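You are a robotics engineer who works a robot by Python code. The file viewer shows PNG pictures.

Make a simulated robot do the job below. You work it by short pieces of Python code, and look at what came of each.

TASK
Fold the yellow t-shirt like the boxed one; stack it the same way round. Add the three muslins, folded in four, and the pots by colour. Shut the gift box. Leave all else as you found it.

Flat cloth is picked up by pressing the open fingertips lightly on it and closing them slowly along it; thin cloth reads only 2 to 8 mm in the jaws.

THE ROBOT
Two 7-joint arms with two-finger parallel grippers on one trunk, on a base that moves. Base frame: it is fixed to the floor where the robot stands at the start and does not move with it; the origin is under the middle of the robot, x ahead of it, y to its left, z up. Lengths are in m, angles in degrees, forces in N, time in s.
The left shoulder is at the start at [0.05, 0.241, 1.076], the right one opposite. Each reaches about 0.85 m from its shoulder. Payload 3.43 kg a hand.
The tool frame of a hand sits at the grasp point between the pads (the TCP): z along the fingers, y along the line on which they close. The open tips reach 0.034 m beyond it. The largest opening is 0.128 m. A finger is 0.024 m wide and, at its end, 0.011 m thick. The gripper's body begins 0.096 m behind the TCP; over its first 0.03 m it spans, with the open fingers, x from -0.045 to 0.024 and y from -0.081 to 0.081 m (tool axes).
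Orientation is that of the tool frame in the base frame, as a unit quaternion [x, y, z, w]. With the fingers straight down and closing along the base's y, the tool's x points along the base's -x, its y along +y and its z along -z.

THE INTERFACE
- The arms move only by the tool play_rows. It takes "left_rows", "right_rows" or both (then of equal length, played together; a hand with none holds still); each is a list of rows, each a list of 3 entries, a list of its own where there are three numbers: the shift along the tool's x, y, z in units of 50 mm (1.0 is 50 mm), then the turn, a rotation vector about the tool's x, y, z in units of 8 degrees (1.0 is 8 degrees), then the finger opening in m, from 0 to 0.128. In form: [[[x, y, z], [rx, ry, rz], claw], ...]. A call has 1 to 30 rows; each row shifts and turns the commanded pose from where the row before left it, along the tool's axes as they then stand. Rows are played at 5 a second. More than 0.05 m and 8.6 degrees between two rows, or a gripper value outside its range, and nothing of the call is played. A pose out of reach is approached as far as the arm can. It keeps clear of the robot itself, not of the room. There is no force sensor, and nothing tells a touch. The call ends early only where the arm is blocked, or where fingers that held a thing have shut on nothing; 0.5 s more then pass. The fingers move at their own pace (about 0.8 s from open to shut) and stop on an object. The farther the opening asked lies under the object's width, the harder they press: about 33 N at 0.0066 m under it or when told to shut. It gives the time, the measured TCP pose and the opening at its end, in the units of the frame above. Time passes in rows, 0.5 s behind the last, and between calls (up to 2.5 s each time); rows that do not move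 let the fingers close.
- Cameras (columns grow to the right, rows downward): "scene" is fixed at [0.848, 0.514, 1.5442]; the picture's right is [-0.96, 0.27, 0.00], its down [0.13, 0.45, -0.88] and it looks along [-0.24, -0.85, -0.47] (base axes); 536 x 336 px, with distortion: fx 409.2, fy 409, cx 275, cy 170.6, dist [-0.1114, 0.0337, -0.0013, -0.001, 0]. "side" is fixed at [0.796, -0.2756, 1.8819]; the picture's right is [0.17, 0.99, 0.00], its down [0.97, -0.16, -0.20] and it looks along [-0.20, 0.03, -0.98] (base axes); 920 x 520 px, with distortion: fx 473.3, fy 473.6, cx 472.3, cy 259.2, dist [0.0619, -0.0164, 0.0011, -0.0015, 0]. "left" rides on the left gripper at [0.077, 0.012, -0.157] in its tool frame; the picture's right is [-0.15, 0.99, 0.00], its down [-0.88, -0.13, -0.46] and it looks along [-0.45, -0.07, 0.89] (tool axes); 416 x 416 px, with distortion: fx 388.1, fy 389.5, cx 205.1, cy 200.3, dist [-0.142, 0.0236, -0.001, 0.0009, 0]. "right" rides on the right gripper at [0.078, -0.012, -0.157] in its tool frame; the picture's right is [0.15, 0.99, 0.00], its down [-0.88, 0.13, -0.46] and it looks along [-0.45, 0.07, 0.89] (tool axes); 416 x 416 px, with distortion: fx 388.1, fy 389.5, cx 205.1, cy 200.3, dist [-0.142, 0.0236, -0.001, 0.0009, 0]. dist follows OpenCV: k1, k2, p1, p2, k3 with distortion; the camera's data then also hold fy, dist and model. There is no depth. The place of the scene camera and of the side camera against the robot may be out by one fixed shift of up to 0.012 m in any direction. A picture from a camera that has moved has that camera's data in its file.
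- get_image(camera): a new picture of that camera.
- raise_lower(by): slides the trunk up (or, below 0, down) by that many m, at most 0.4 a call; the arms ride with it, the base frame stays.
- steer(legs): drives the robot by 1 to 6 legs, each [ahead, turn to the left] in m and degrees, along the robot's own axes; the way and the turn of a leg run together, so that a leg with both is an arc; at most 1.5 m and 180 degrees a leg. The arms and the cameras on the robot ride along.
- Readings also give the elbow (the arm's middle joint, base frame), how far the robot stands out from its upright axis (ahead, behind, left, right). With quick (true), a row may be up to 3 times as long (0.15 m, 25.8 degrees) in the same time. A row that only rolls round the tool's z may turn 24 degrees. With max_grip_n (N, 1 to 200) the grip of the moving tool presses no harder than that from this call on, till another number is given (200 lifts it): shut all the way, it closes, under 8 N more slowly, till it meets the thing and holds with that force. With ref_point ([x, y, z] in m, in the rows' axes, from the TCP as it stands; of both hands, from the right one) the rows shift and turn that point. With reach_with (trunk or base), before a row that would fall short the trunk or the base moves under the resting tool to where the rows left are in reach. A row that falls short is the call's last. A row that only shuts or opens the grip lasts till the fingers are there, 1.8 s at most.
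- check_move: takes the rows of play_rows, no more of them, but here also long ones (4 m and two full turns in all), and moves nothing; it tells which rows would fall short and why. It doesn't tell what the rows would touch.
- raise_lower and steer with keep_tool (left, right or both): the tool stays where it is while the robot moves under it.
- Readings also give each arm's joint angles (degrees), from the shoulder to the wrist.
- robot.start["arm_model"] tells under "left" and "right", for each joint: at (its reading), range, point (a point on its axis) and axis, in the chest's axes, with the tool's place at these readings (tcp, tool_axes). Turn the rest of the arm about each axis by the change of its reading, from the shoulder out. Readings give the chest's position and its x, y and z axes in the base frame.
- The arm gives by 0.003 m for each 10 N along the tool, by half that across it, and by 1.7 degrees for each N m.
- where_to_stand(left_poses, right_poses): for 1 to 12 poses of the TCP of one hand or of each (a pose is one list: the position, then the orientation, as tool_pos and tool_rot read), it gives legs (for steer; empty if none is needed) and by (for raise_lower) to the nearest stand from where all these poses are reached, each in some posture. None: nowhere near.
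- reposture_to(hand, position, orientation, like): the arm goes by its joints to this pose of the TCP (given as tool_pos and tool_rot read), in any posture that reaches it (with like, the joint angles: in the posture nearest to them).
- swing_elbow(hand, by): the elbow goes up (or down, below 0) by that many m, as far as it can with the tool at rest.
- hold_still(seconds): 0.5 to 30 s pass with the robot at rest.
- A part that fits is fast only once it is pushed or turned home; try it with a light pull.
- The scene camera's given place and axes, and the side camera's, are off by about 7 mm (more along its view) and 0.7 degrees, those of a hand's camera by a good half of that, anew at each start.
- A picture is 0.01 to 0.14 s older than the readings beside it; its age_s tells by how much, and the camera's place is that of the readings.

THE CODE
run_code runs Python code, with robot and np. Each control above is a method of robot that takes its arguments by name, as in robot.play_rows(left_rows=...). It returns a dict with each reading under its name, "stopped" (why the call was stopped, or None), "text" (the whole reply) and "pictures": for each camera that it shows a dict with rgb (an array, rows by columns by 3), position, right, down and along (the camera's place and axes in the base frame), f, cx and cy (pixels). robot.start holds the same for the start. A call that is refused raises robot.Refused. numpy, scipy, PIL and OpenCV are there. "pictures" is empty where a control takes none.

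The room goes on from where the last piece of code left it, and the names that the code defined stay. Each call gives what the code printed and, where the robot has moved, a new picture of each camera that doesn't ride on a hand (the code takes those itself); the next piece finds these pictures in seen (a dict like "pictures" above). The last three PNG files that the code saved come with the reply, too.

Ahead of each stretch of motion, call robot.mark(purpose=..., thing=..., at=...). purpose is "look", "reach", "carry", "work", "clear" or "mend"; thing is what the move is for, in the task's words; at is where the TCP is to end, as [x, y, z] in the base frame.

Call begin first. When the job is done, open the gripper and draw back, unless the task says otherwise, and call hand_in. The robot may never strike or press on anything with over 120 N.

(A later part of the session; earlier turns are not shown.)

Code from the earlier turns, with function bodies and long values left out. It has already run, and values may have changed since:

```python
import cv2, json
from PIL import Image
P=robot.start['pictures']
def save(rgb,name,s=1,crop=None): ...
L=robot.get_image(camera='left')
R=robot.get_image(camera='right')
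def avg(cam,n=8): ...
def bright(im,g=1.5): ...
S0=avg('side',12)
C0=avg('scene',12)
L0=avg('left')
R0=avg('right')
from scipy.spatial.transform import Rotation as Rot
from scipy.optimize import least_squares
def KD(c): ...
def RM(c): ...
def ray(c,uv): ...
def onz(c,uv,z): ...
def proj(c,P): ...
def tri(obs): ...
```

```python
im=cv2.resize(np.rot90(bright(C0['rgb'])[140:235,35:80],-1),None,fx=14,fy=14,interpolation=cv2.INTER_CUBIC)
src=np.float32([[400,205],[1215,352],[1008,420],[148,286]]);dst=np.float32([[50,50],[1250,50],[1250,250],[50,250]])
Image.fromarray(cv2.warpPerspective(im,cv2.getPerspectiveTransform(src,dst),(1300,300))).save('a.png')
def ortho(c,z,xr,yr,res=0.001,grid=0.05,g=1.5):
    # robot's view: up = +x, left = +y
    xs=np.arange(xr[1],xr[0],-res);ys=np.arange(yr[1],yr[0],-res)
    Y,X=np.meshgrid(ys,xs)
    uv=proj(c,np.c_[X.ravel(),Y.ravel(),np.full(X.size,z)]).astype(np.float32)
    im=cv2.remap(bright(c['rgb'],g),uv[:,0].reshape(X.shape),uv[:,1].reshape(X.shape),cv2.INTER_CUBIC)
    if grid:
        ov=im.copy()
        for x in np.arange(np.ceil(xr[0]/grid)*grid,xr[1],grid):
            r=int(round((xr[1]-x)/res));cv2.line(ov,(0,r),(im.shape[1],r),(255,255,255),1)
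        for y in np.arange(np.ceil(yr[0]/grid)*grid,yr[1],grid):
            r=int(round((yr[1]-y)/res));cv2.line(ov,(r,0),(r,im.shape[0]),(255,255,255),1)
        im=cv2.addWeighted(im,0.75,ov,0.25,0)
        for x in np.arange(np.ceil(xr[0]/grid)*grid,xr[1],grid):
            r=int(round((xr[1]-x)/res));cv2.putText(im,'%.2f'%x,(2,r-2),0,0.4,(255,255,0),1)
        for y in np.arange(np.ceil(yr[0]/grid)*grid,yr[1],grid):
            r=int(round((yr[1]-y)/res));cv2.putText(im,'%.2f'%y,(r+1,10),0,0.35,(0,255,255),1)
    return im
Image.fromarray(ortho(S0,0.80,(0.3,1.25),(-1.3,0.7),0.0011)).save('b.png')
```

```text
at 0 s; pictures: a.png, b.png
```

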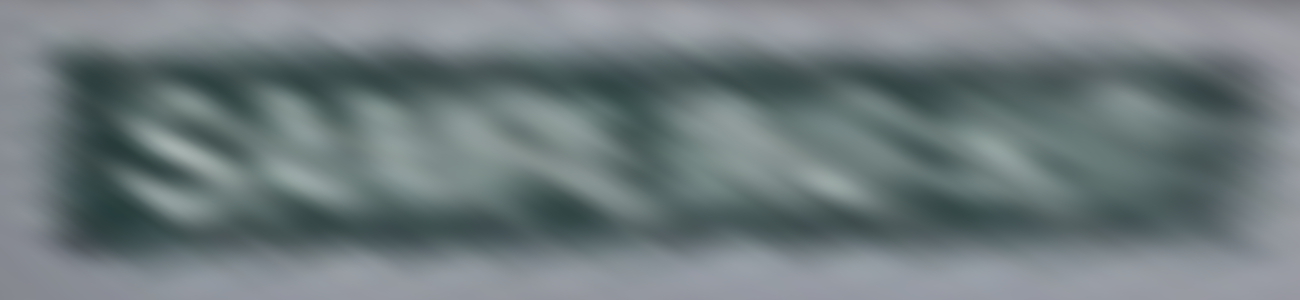

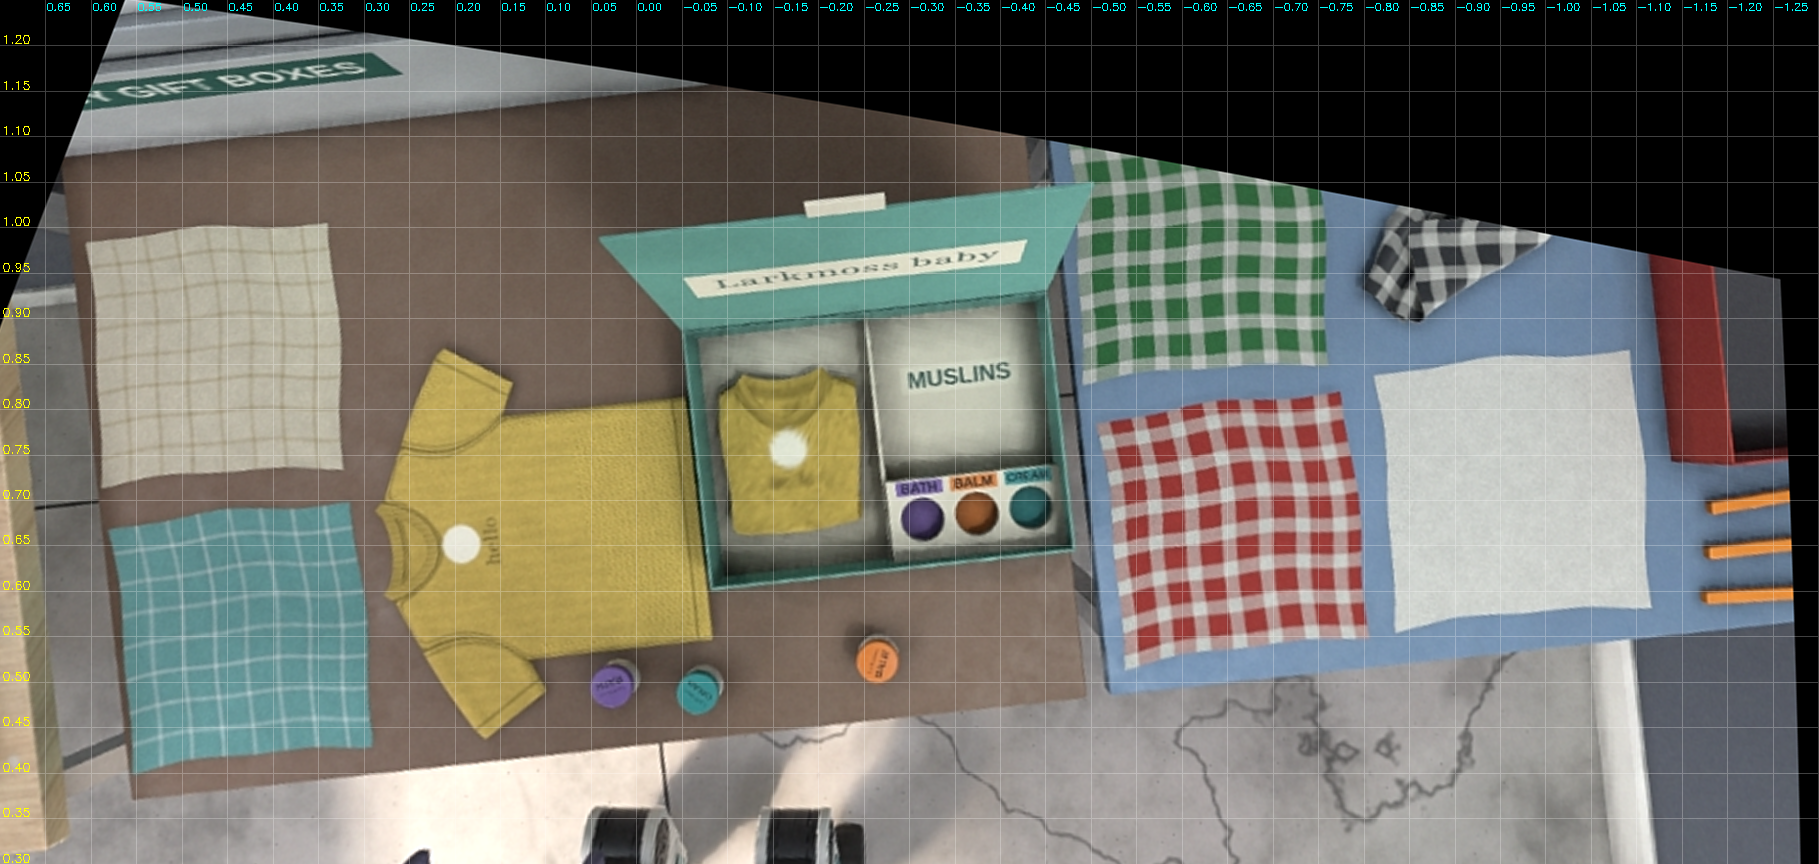

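```python
def zoom(c,box,s,g=1.5,step=10,pts=None):
    x0,y0,x1,y1=box
    im=bright(c['rgb'],g)
    M=np.float32([[s,0,-x0*s],[0,s,-y0*s]])   # zoomed px = (u-x0)*s exactly
    o=cv2.warpAffine(im,M,(int((x1-x0)*s),int((y1-y0)*s)),flags=cv2.INTER_CUBIC)
    for u in range(int(np.ceil(x0/step)*step),x1,step):
        cv2.line(o,(int((u-x0)*s),0),(int((u-x0)*s),6),(255,255,0),1);cv2.putText(o,str(u),(int((u-x0)*s)-10,18),0,0.35,(255,255,0),1)
    for v in range(int(np.ceil(y0/step)*step),y1,step):
        cv2.line(o,(0,int((v-y0)*s)),(6,int((v-y0)*s)),(255,255,0),1);cv2.putText(o,str(v),(8,int((v-y0)*s)+4),0,0.35,(255,255,0),1)
    if pts is not None:
        for p in np.array(pts).reshape(-1,2):
            q=(int(round((p[0]-x0)*s)),int(round((p[1]-y0)*s)))
            cv2.drawMarker(o,q,(255,0,0),cv2.MARKER_CROSS,9,1)
    return o
def out(im,n): Image.fromarray(im).save(n)
def tips(pos,quat,w):
    Rm=Rot.from_quat(quat).as_matrix();o=[]
    for sy in(-1,1):
        for sx in(-1,1):
            for t in(0,0.011): o.append(np.array(pos)+Rm@np.array([sx*0.012,sy*(w/2+t),0.034]))
    return np.array(o)
st=robot.start
TL=tips(st['left_tool_pos'],st['left_tool_rot'],0.128);TR=tips(st['right_tool_pos'],st['right_tool_rot'],0.128)
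out(zoom(S0,(360,20,680,150),5,2.0,pts=proj(S0,np.r_[TL,TR])),'a.png')
out(zoom(S0,(350,190,650,510),5),'b.png')
out(zoom(C0,(110,90,500,336),4,1.8,pts=proj(C0,np.r_[TL,TR])),'c.png')
```

```text
at 0 s; pictures: a.png, b.png, c.png
```

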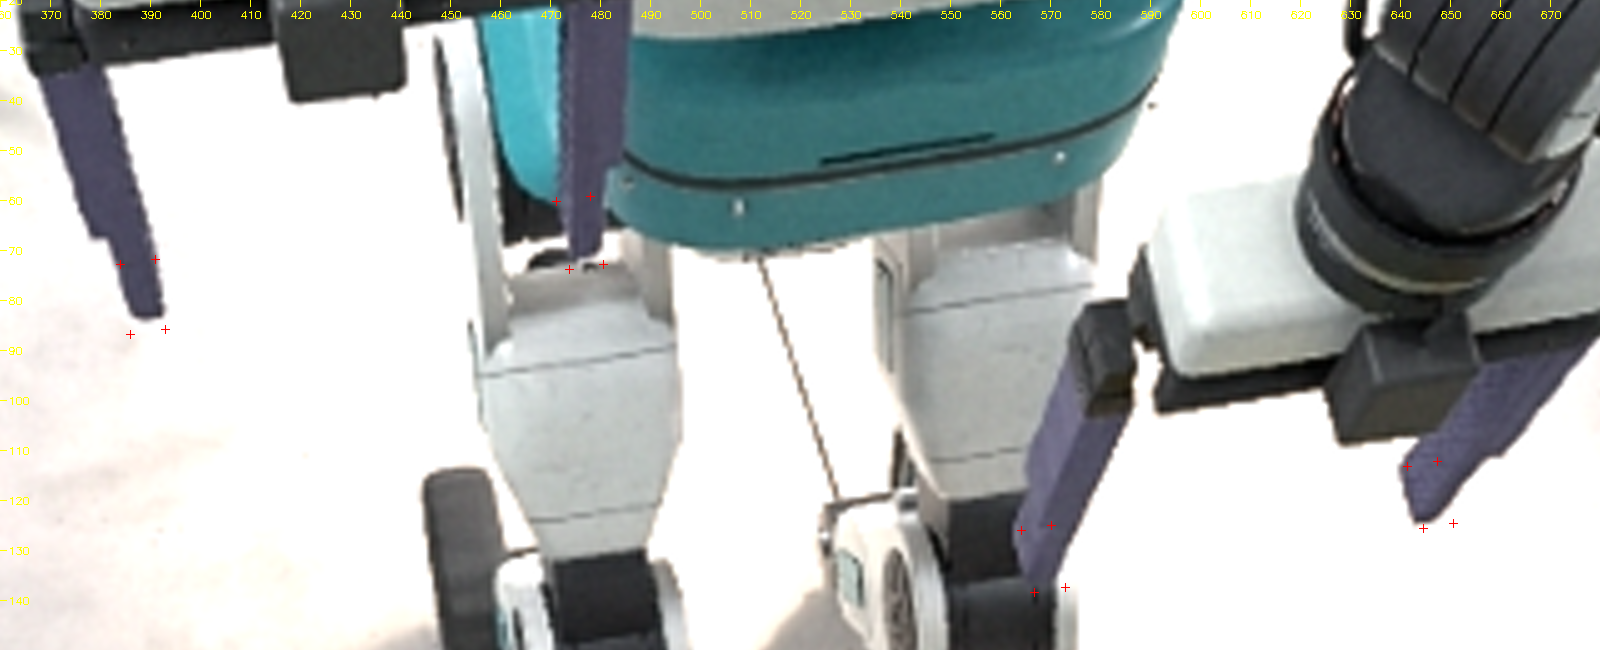

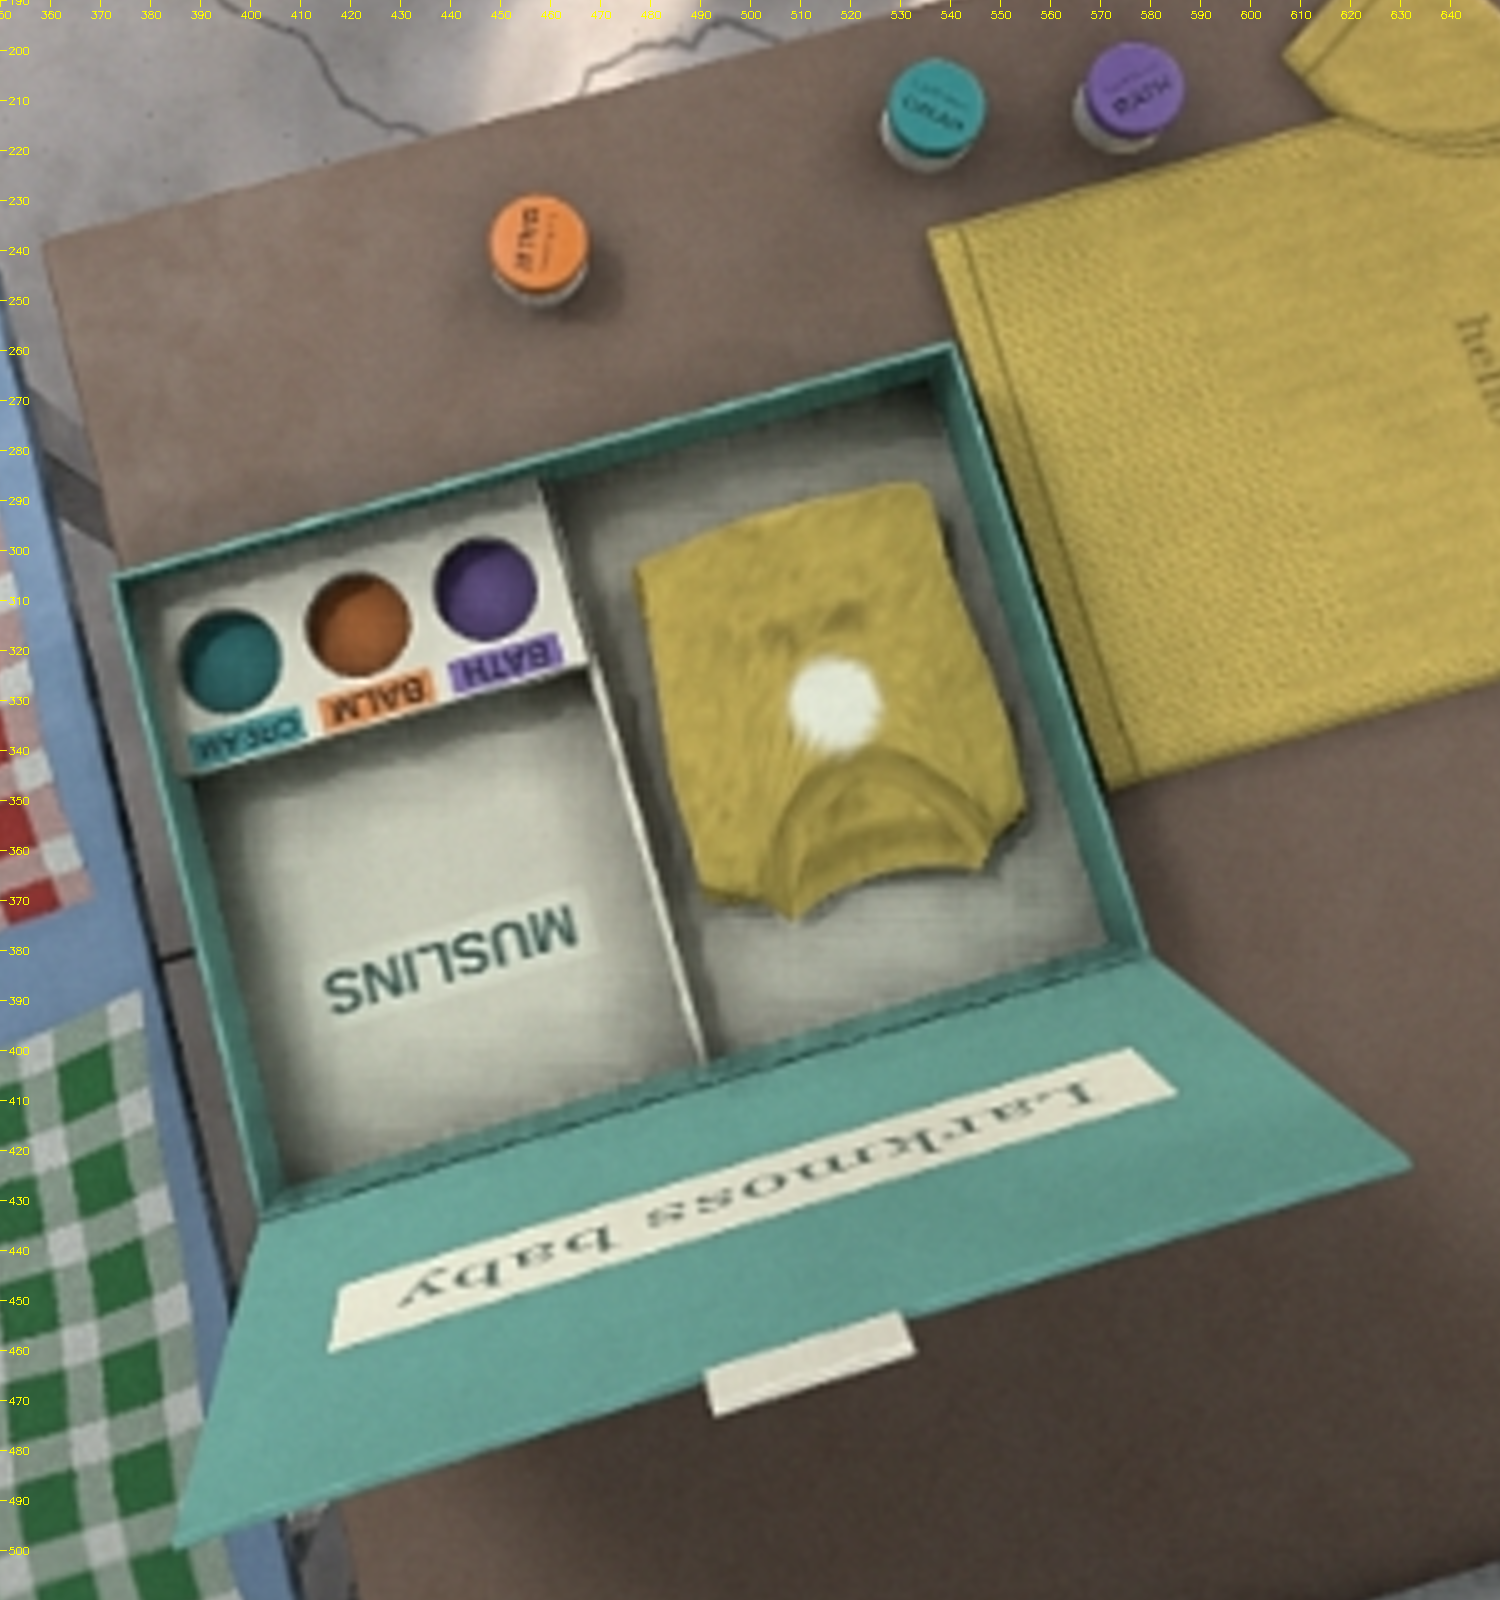

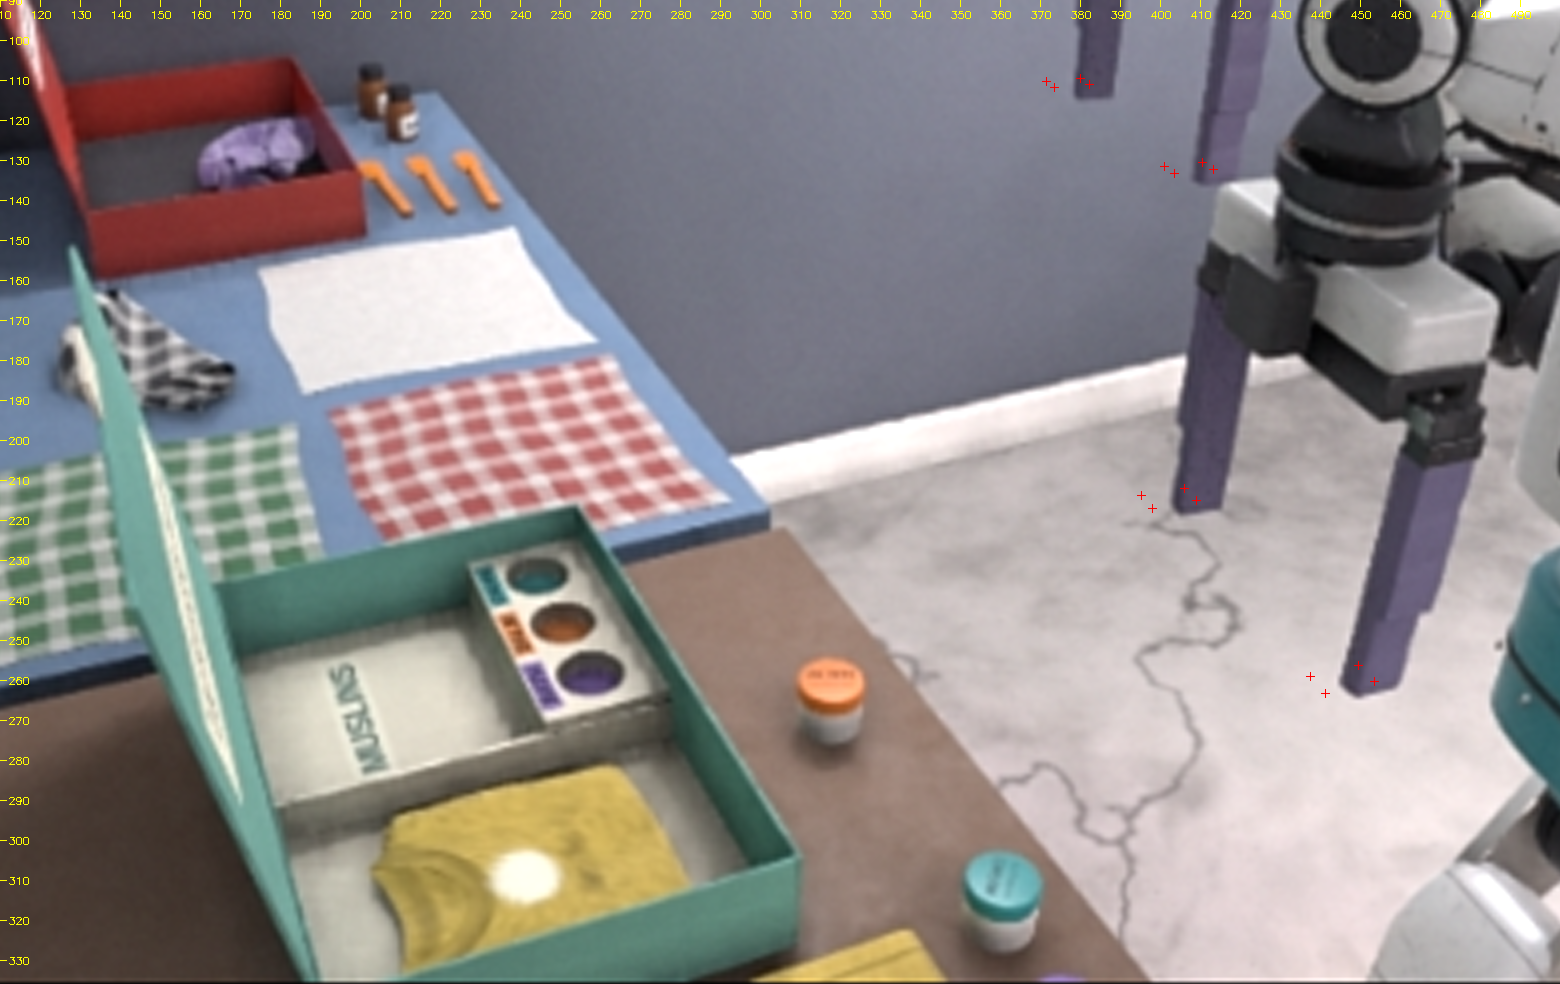

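```python
a=zoom(L0,(40,120,140,240),7,2.5,pts=proj(L0,TL));b=zoom(L0,(310,100,410,220),7,2.5,pts=proj(L0,TL))
out(np.hstack([a,b]),'a.png')
a=zoom(R0,(40,110,140,230),7,2.0,pts=proj(R0,TR));b=zoom(R0,(300,150,400,270),7,2.0,pts=proj(R0,TR))
out(np.hstack([a,b]),'b.png')
out(zoom(S0,(580,110,900,420),5),'c.png')
print(proj(L0,TL),proj(R0,TR))
```

```text
[[ 96.2559 204.521 ]
 [ 77.8321 207.0302]
 [ 84.3244 164.9752]
 [ 65.1391 167.937 ]
 [326.9724 173.5514]
 [346.9457 170.9096]
 [326.3888 130.7737]
 [347.3561 128.0863]] [[ 83.8401 172.8208]
 [ 63.9158 170.1723]
 [ 84.5429 130.0169]
 [ 63.6302 127.3275]
 [314.5138 203.9419]
 [332.9746 206.4687]
 [326.5506 164.3383]
 [345.7759 167.3156]]
at 0 s; pictures: a.png, b.png, c.png
```

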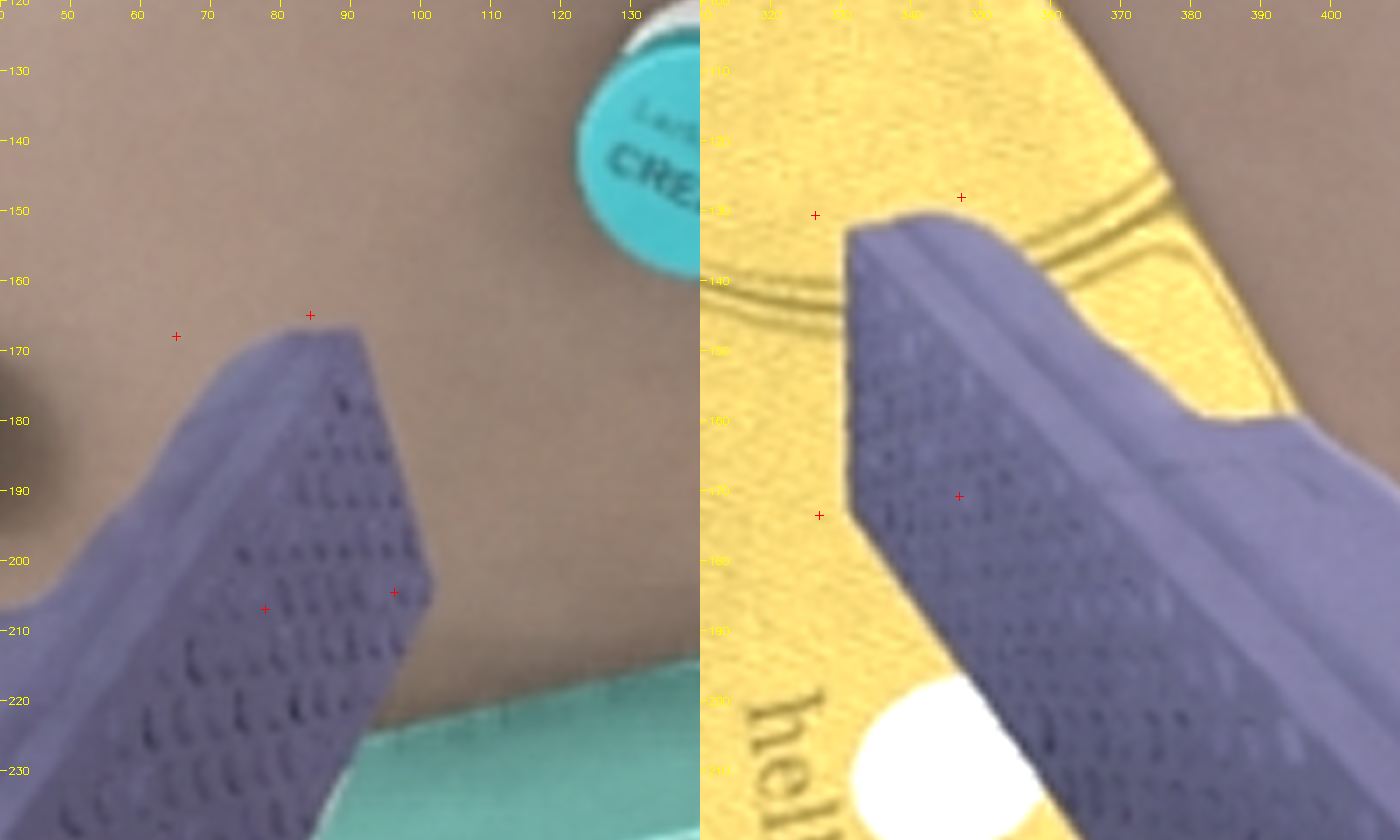

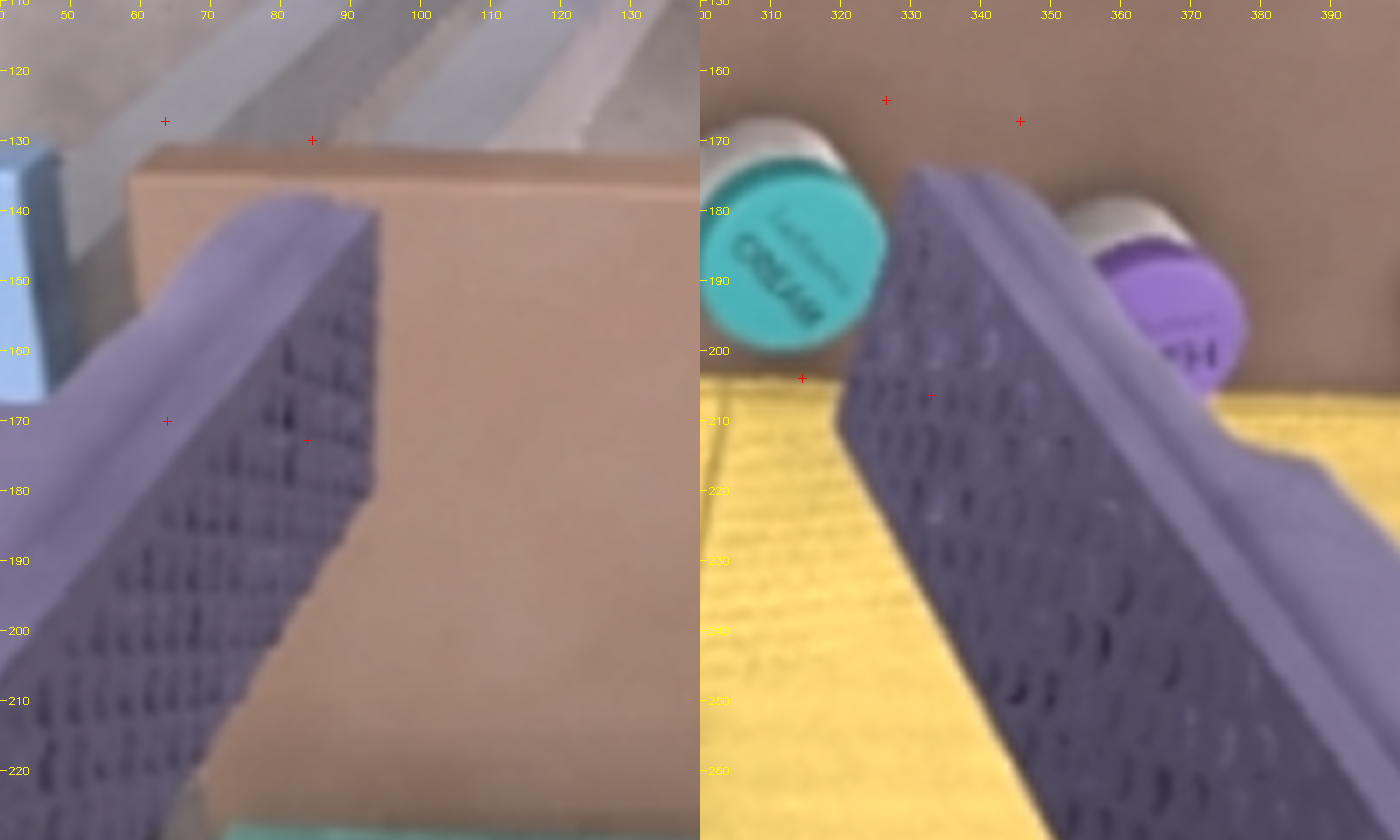

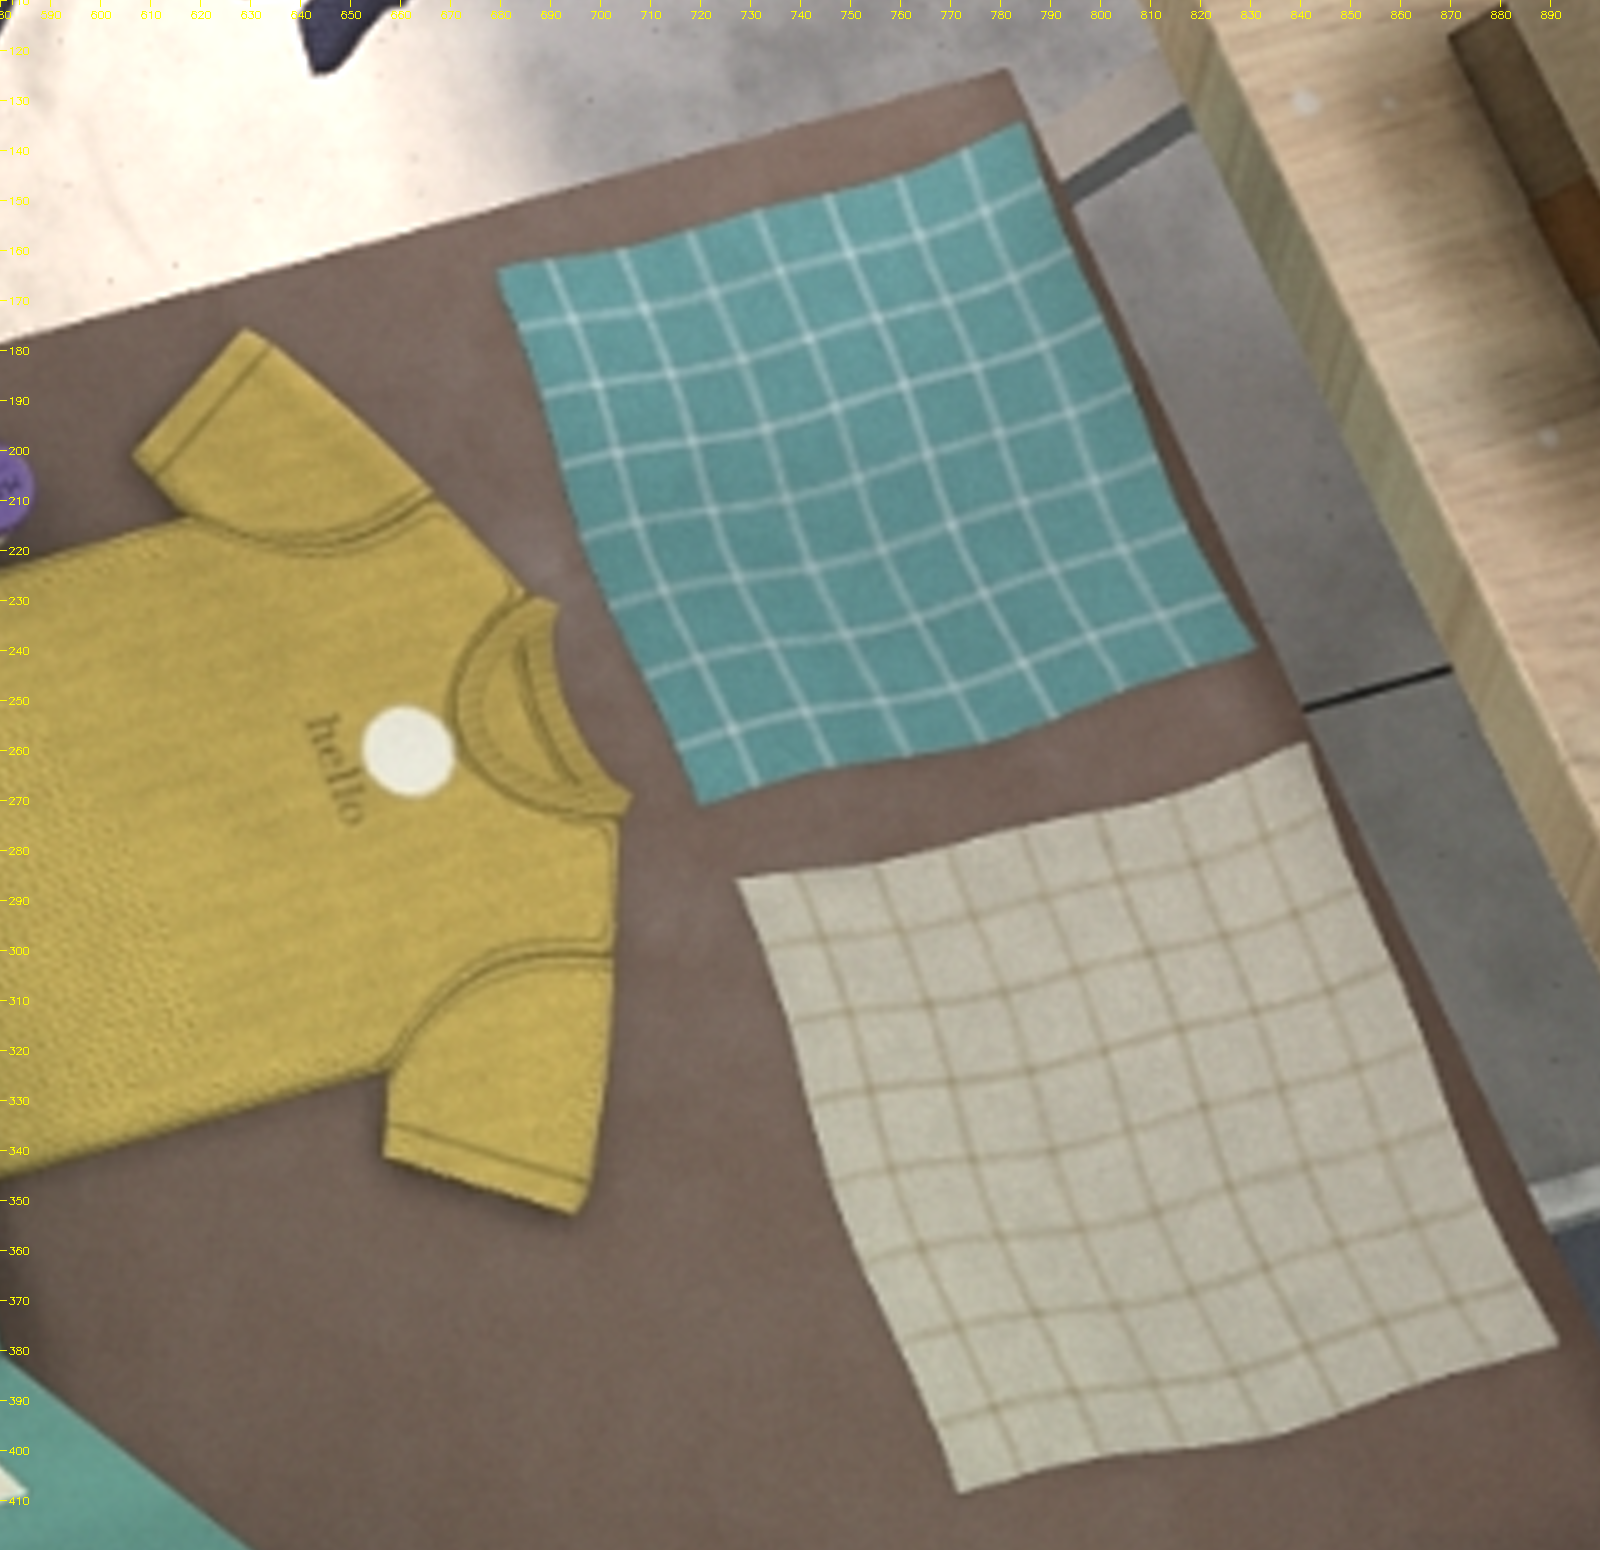

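```python
CORR={k:np.zeros(6) for k in('side','scene','left','right')}
def corr(c,name,p=None):
    p=CORR[name] if p is None else p
    M=RM(c); d=dict(c); d['position']=np.array(c['position'])+M.T@p[3:]
    M2=Rot.from_rotvec(p[:3]).as_matrix()@M
    d['right'],d['down'],d['along']=M2; return d
def tp(pos,quat,v): return np.array(pos)+Rot.from_quat(quat).apply(v)
lp,lq,rp,rq=st['left_tool_pos'],st['left_tool_rot'],st['right_tool_pos'],st['right_tool_rot']
OBS=[]
def add(name,c,d,sig=0.6):
    for k,uv in d.items(): OBS.append((name,c,k,np.array(uv,float),sig))
add('side',S0,dict(bc=(358.4,238.6),bNR=(372.2,305),bNL=(540.2,258.2),lidL=(632.4,423),lidR=(384.4,500),hem=(535.4,236),po=(457.8,238.2),pt=(537.4,210.6),pp=(577,207.2),ht=(396,322.4),ho=(421.6,314.8),hp=(447.2,307.8),dotb=(517,330.6),sl1=(606.4,201.1),sl2=(629.2,175.3),dot=(661.6,260.2),trR=(386.6,345.6),armN=(619,213.2),armF=(657.6,323.6),bluec=(347.6,242.2),redc=(341.5,253.6),w1=(211,292.7),w2=(77.2,326.8),w3=(88.2,461.3),w4=(228.2,420.4),red2=(223.6,287.6),gr1=(253.2,421.2)))
add('scene',C0,dict(bc=(306.5,222),bluec=(302.3,217),bNR=(255,216),bNL=(310.2,304.2),bNLb=(309.3,326.3),lidR=(128,151.3),hem=(337.5,322.5),po=(317.8,259.3),pt=(360.5,309),ht=(244.3,234),ho=(250.8,245.8),hp=(257.8,258.5),dotb=(241.5,309.3),trR=(227.5,231.3),trL=(247,271),redc=(293,215.5),w1=(259.5,175.3),w2=(238.8,146.8),w3=(174.5,157),w4=(185.8,188.3),red2=(192,192.5),gr1=(184,195.8)))
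add('left',L0,dict(hem=(145.3,170),pt=(140.3,142.3),pp=(214.3,137),po=(12,187.7),bNL=(141.3,238.7),bNLb=(148.3,213.3),sl1=(275,110.3),sl2=(325,61),dotb=(121.7,300),dot=(345.9,209.5),armN=(291.7,133.3),armF=(315.7,289)))
add('right',R0,dict(bc=(58.6,135.0),bluec=(43,134.3),redc=(33.3,150.7),po=(192,190.7),pt=(312.1,187.3),hem=(295,204.3),bNL=(287,257.3),bNLb=(281.3,236.3),bNR=(61,249.7),ht=(89.7,262.3),ho=(121.7,263.7),hp=(154,264.7),dotb=(227,298),trL=(173.7,284.7),trR=(73.7,281.3),sl1=(403,190.3)))
FIX=[]
def addfix(name,c,P,uv,sig=1.0): FIX.append((name,c,np.array(P),np.array(uv,float),sig))
hw=0.0115
for P_,uv in(((-hw,-.064,.034),(102,203.7)),((hw,-.064,.034),(91.3,167)),((-hw,.064,.034),(331.3,173)),((hw,.064,.034),(330.8,132.7))): addfix('left',L0,tp(lp,lq,P_),uv,1.5)
for P_,uv in(((-hw,-.064,.034),(93.3,180.5)),((hw,-.064,.034),(94.2,140)),((-hw,.064,.034),(319.2,210.5)),((hw,.064,.034),(330.7,174))): addfix('right',R0,tp(rp,rq,P_),uv,1.5)
addfix('side',S0,tp(rp,rq,(-hw,-.064,.034)),(392.8,83),1.);addfix('side',S0,tp(rp,rq,(-hw,.064,.034)),(474,72.3),1.)
addfix('side',S0,tp(lp,lq,(-hw,-.0725,.034)),(566,137),1.5);addfix('side',S0,tp(lp,lq,(-hw,.064,.034)),(642.8,124.8),1.)
addfix('scene',C0,tp(rp,rq,(0,-.064,.034)),(383.5,114.2),1.);addfix('scene',C0,tp(rp,rq,(0,.072,.034)),(414,135.8),1.5)
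addfix('scene',C0,tp(lp,lq,(0,-.064,.034)),(409.7,217.8),1.);addfix('scene',C0,tp(lp,lq,(0,.072,.034)),(454.5,263),1.5)
SAME=[('bc','bNLb',0.001),('bNR','bNL',.0005),('po','pt',.0005),('pt','pp',.0005),('ht','ho',.0005),('ho','hp',.0005),('hp','trR',.001),('hp','trL',.001),('w1','w2',.001),('w2','w3',.001),('w3','w4',.001),('w1','redc',.001),('red2','redc',.001),('gr1','redc',.001),('bluec','redc',.002),('hem','armN',.002),('hem','armF',.002),('hem','dot',.002)]
ZFIX={}
def BA(verbose=True):
    names=sorted({o[2] for o in OBS}); names=[n for n in names if sum(o[2]==n for o in OBS)>=2]
    cams=list(CORR); idx={n:i for i,n in enumerate(names)}
    X0=np.array([tri([(corr(o[1],o[0]),o[3]) for o in OBS if o[2]==n])[0] for n in names])
    def res(x,show=False):
        cp={k:x[6*i:6*i+6] for i,k in enumerate(cams)};X=x[24:].reshape(-1,3);r=[];cache={}
        def cc(nm,c):
            if id(c) not in cache: cache[id(c)]=corr(c,nm,cp[nm])
            return cache[id(c)]
        for nm,c,k,uv,s in OBS:
            if k in idx:
                e=proj(cc(nm,c),X[idx[k]])-uv;r+=list(e/s)
                if show and np.abs(e).max()>1.2: print('  ',nm,k,e.round(1))
        for nm,c,P_,uv,s in FIX:
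            e=proj(cc(nm,c),P_)-uv;r+=list(e/s)
            if show and np.abs(e).max()>1.5: print('  fix',nm,uv,e.round(1))
        for a,b,s in SAME:
            if a in idx and b in idx: r.append((X[idx[a],2]-X[idx[b],2])/s)
        for a,(z,s) in ZFIX.items():
            if a in idx: r.append((X[idx[a],2]-z)/s)
        for k in cams:
            f=k in('side','scene'); r+=list(cp[k][:3]/np.radians(0.6 if f else 0.35))+list(cp[k][3:]/(np.array([.008,.008,.012]) if f else np.array([.003,.003,.004])))
        return np.array(r)
    s=least_squares(res,np.r_[np.concatenate([CORR[k] for k in cams]),X0.ravel()],x_scale=0.01,loss='soft_l1',f_scale=2)
    res(s.x,verbose)
    for i,k in enumerate(cams): CORR[k]=s.x[6*i:6*i+6]; print(k,np.degrees(CORR[k][:3]).round(2),(CORR[k][3:]*1000).round(1))
    return dict(zip(names,s.x[24:].reshape(-1,3)))
PT=BA()
for k,v in PT.items(): print(k,v)
```

```text
scene po [-0.   1.2]
   scene red2 [ 70.2 -13.6]
side [ 0.05 -0.35  0.17] [-2.8  1.9 -0.1]
scene [-0.13  0.33 -0.21] [-11.7  -4.  -11.7]
left [-0.13  0.53  0.04] [-1.   0.4 -2.6]
right [-0.62 -0.03  0.21] [-3.8 -2.  -4.2]
armF [0.7955 0.151  0.8026]
armN [0.5277 0.1236 0.8015]
bNL [ 0.6177 -0.0908  0.8695]
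bNLb [ 0.6186 -0.0895  0.7996]
bNR [ 0.6587 -0.4643  0.8695]
bc [ 0.4872 -0.4894  0.7989]
bluec [ 0.4907 -0.5165  0.7973]
dot [0.6544 0.1974 0.8008]
dotb [ 0.7603 -0.1645  0.8179]
gr1 [ 0.8524 -0.7547  0.7989]
hem [ 0.551  -0.0801  0.8013]
ho [ 0.6933 -0.3663  0.8397]
hp [ 0.6868 -0.3091  0.8397]
ht [ 0.7    -0.4236  0.8397]
lidR [ 0.9742 -0.4303  1.1371]
po [ 0.5351 -0.2612  0.8364]
pp [0.507  0.0217 0.8364]
pt [ 0.5004 -0.071   0.8364]
red2 [ 0.5559 -0.8001  0.7984]
redc [ 0.5189 -0.533   0.7988]
sl1 [0.4938 0.103  0.8034]
sl2 [0.4397 0.1702 0.8022]
trL [ 0.725  -0.2694  0.8396]
trR [ 0.7461 -0.4514  0.8402]
w1 [ 0.5604 -0.8281  0.799 ]
w2 [ 0.588  -1.1085  0.7992]
w3 [ 0.8698 -1.0842  0.7992]
w4 [ 0.8415 -0.8055  0.7993]
at 0 s; pictures: none, as the robot has not moved
```

```python
OBS=[o for o in OBS if o[2]!='red2']
PT=BA(False)
Sc=corr(S0,'side');Cc=corr(C0,'scene')
ZT=0.799
cl={'teal':[(679.4,163.8),(784.4,134),(831.6,239.2),(719.6,271.2)],'cream':[(727.2,285.8),(841.4,258),(891.8,379),(771.6,409)],'white':[(211,292.7),(77.2,326.8),(88.2,461.3),(228.2,420.4)],'red':[(341.5,253.6),(223.6,287.6),(245.5,409.2),(368.6,369.4)]}
for k,v in cl.items():
    p=onz(Sc,v,ZT+0.001);print(k,p[:,:2].round(3).tolist(),np.linalg.norm(p-np.roll(p,1,0),axis=1).round(3),np.linalg.norm(p[0]-p[2]).round(3),np.linalg.norm(p[1]-p[3]).round(3))
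g=np.array([onz(Sc,(378.2,388),ZT),onz(Sc,(253.2,421.2),ZT),onz(Cc,(104.5,209.5),ZT),onz(Cc,(103,258),ZT)]);print('green',g,np.linalg.norm(g-np.roll(g,1,0),axis=1))
S1=avg('side',40);S1c=corr(S1,'side')
tiles=[]
for cx,cy in((0.55,0.44),(0.86,0.47),(0.715,-0.955),(0.67,-0.66)):
    t=ortho(S1c,ZT,(cx-.17,cx+.17),(cy-.17,cy+.17),0.0005,0)[:680,:680].astype(float)
    tiles.append(t)
out(np.vstack([np.hstack(tiles[:2]),np.hstack(tiles[2:])]).astype(np.uint8),'a.png')
hp=[np.clip(128+8*(t.mean(2)-cv2.GaussianBlur(t.mean(2),(0,0),10)),0,255) for t in tiles]
out(np.vstack([np.hstack(hp[:2]),np.hstack(hp[2:])]).astype(np.uint8),'b.png')
out(ortho(Cc,ZT,(0.4,1.4),(-1.8,0.0),0.0011),'c.png')
```

```text
side [ 0.07 -0.31  0.16] [-2.2  1.9 -0.6]
scene [-0.07  0.41 -0.25] [-10.2  -5.1 -11.6]
left [-0.12  0.54  0.05] [-1.   0.4 -2.6]
right [-0.62  0.    0.21] [-3.7 -2.  -4.2]
teal [[0.431, 0.296], [0.399, 0.56], [0.669, 0.589], [0.701, 0.321]] [0.271 0.266 0.271 0.27 ] 0.378 0.385
cream [[0.737, 0.328], [0.715, 0.597], [0.987, 0.614], [1.01, 0.346]] [0.274 0.269 0.273 0.269] 0.38 0.387
white [[0.561, -0.828], [0.588, -1.109], [0.87, -1.085], [0.842, -0.806]] [0.282 0.282 0.283 0.28 ] 0.402 0.395
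red [[0.518, -0.533], [0.554, -0.801], [0.825, -0.769], [0.789, -0.502]] [0.272 0.27  0.273 0.269] 0.387 0.38
green [[ 0.8315 -0.4865  0.799 ]
 [ 0.8527 -0.7553  0.799 ]
 [ 1.1248 -0.737   0.799 ]
 [ 1.106  -0.4712  0.799 ]] [0.275  0.2696 0.2727 0.2665]
at 0 s; pictures: a.png, b.png, c.png
```

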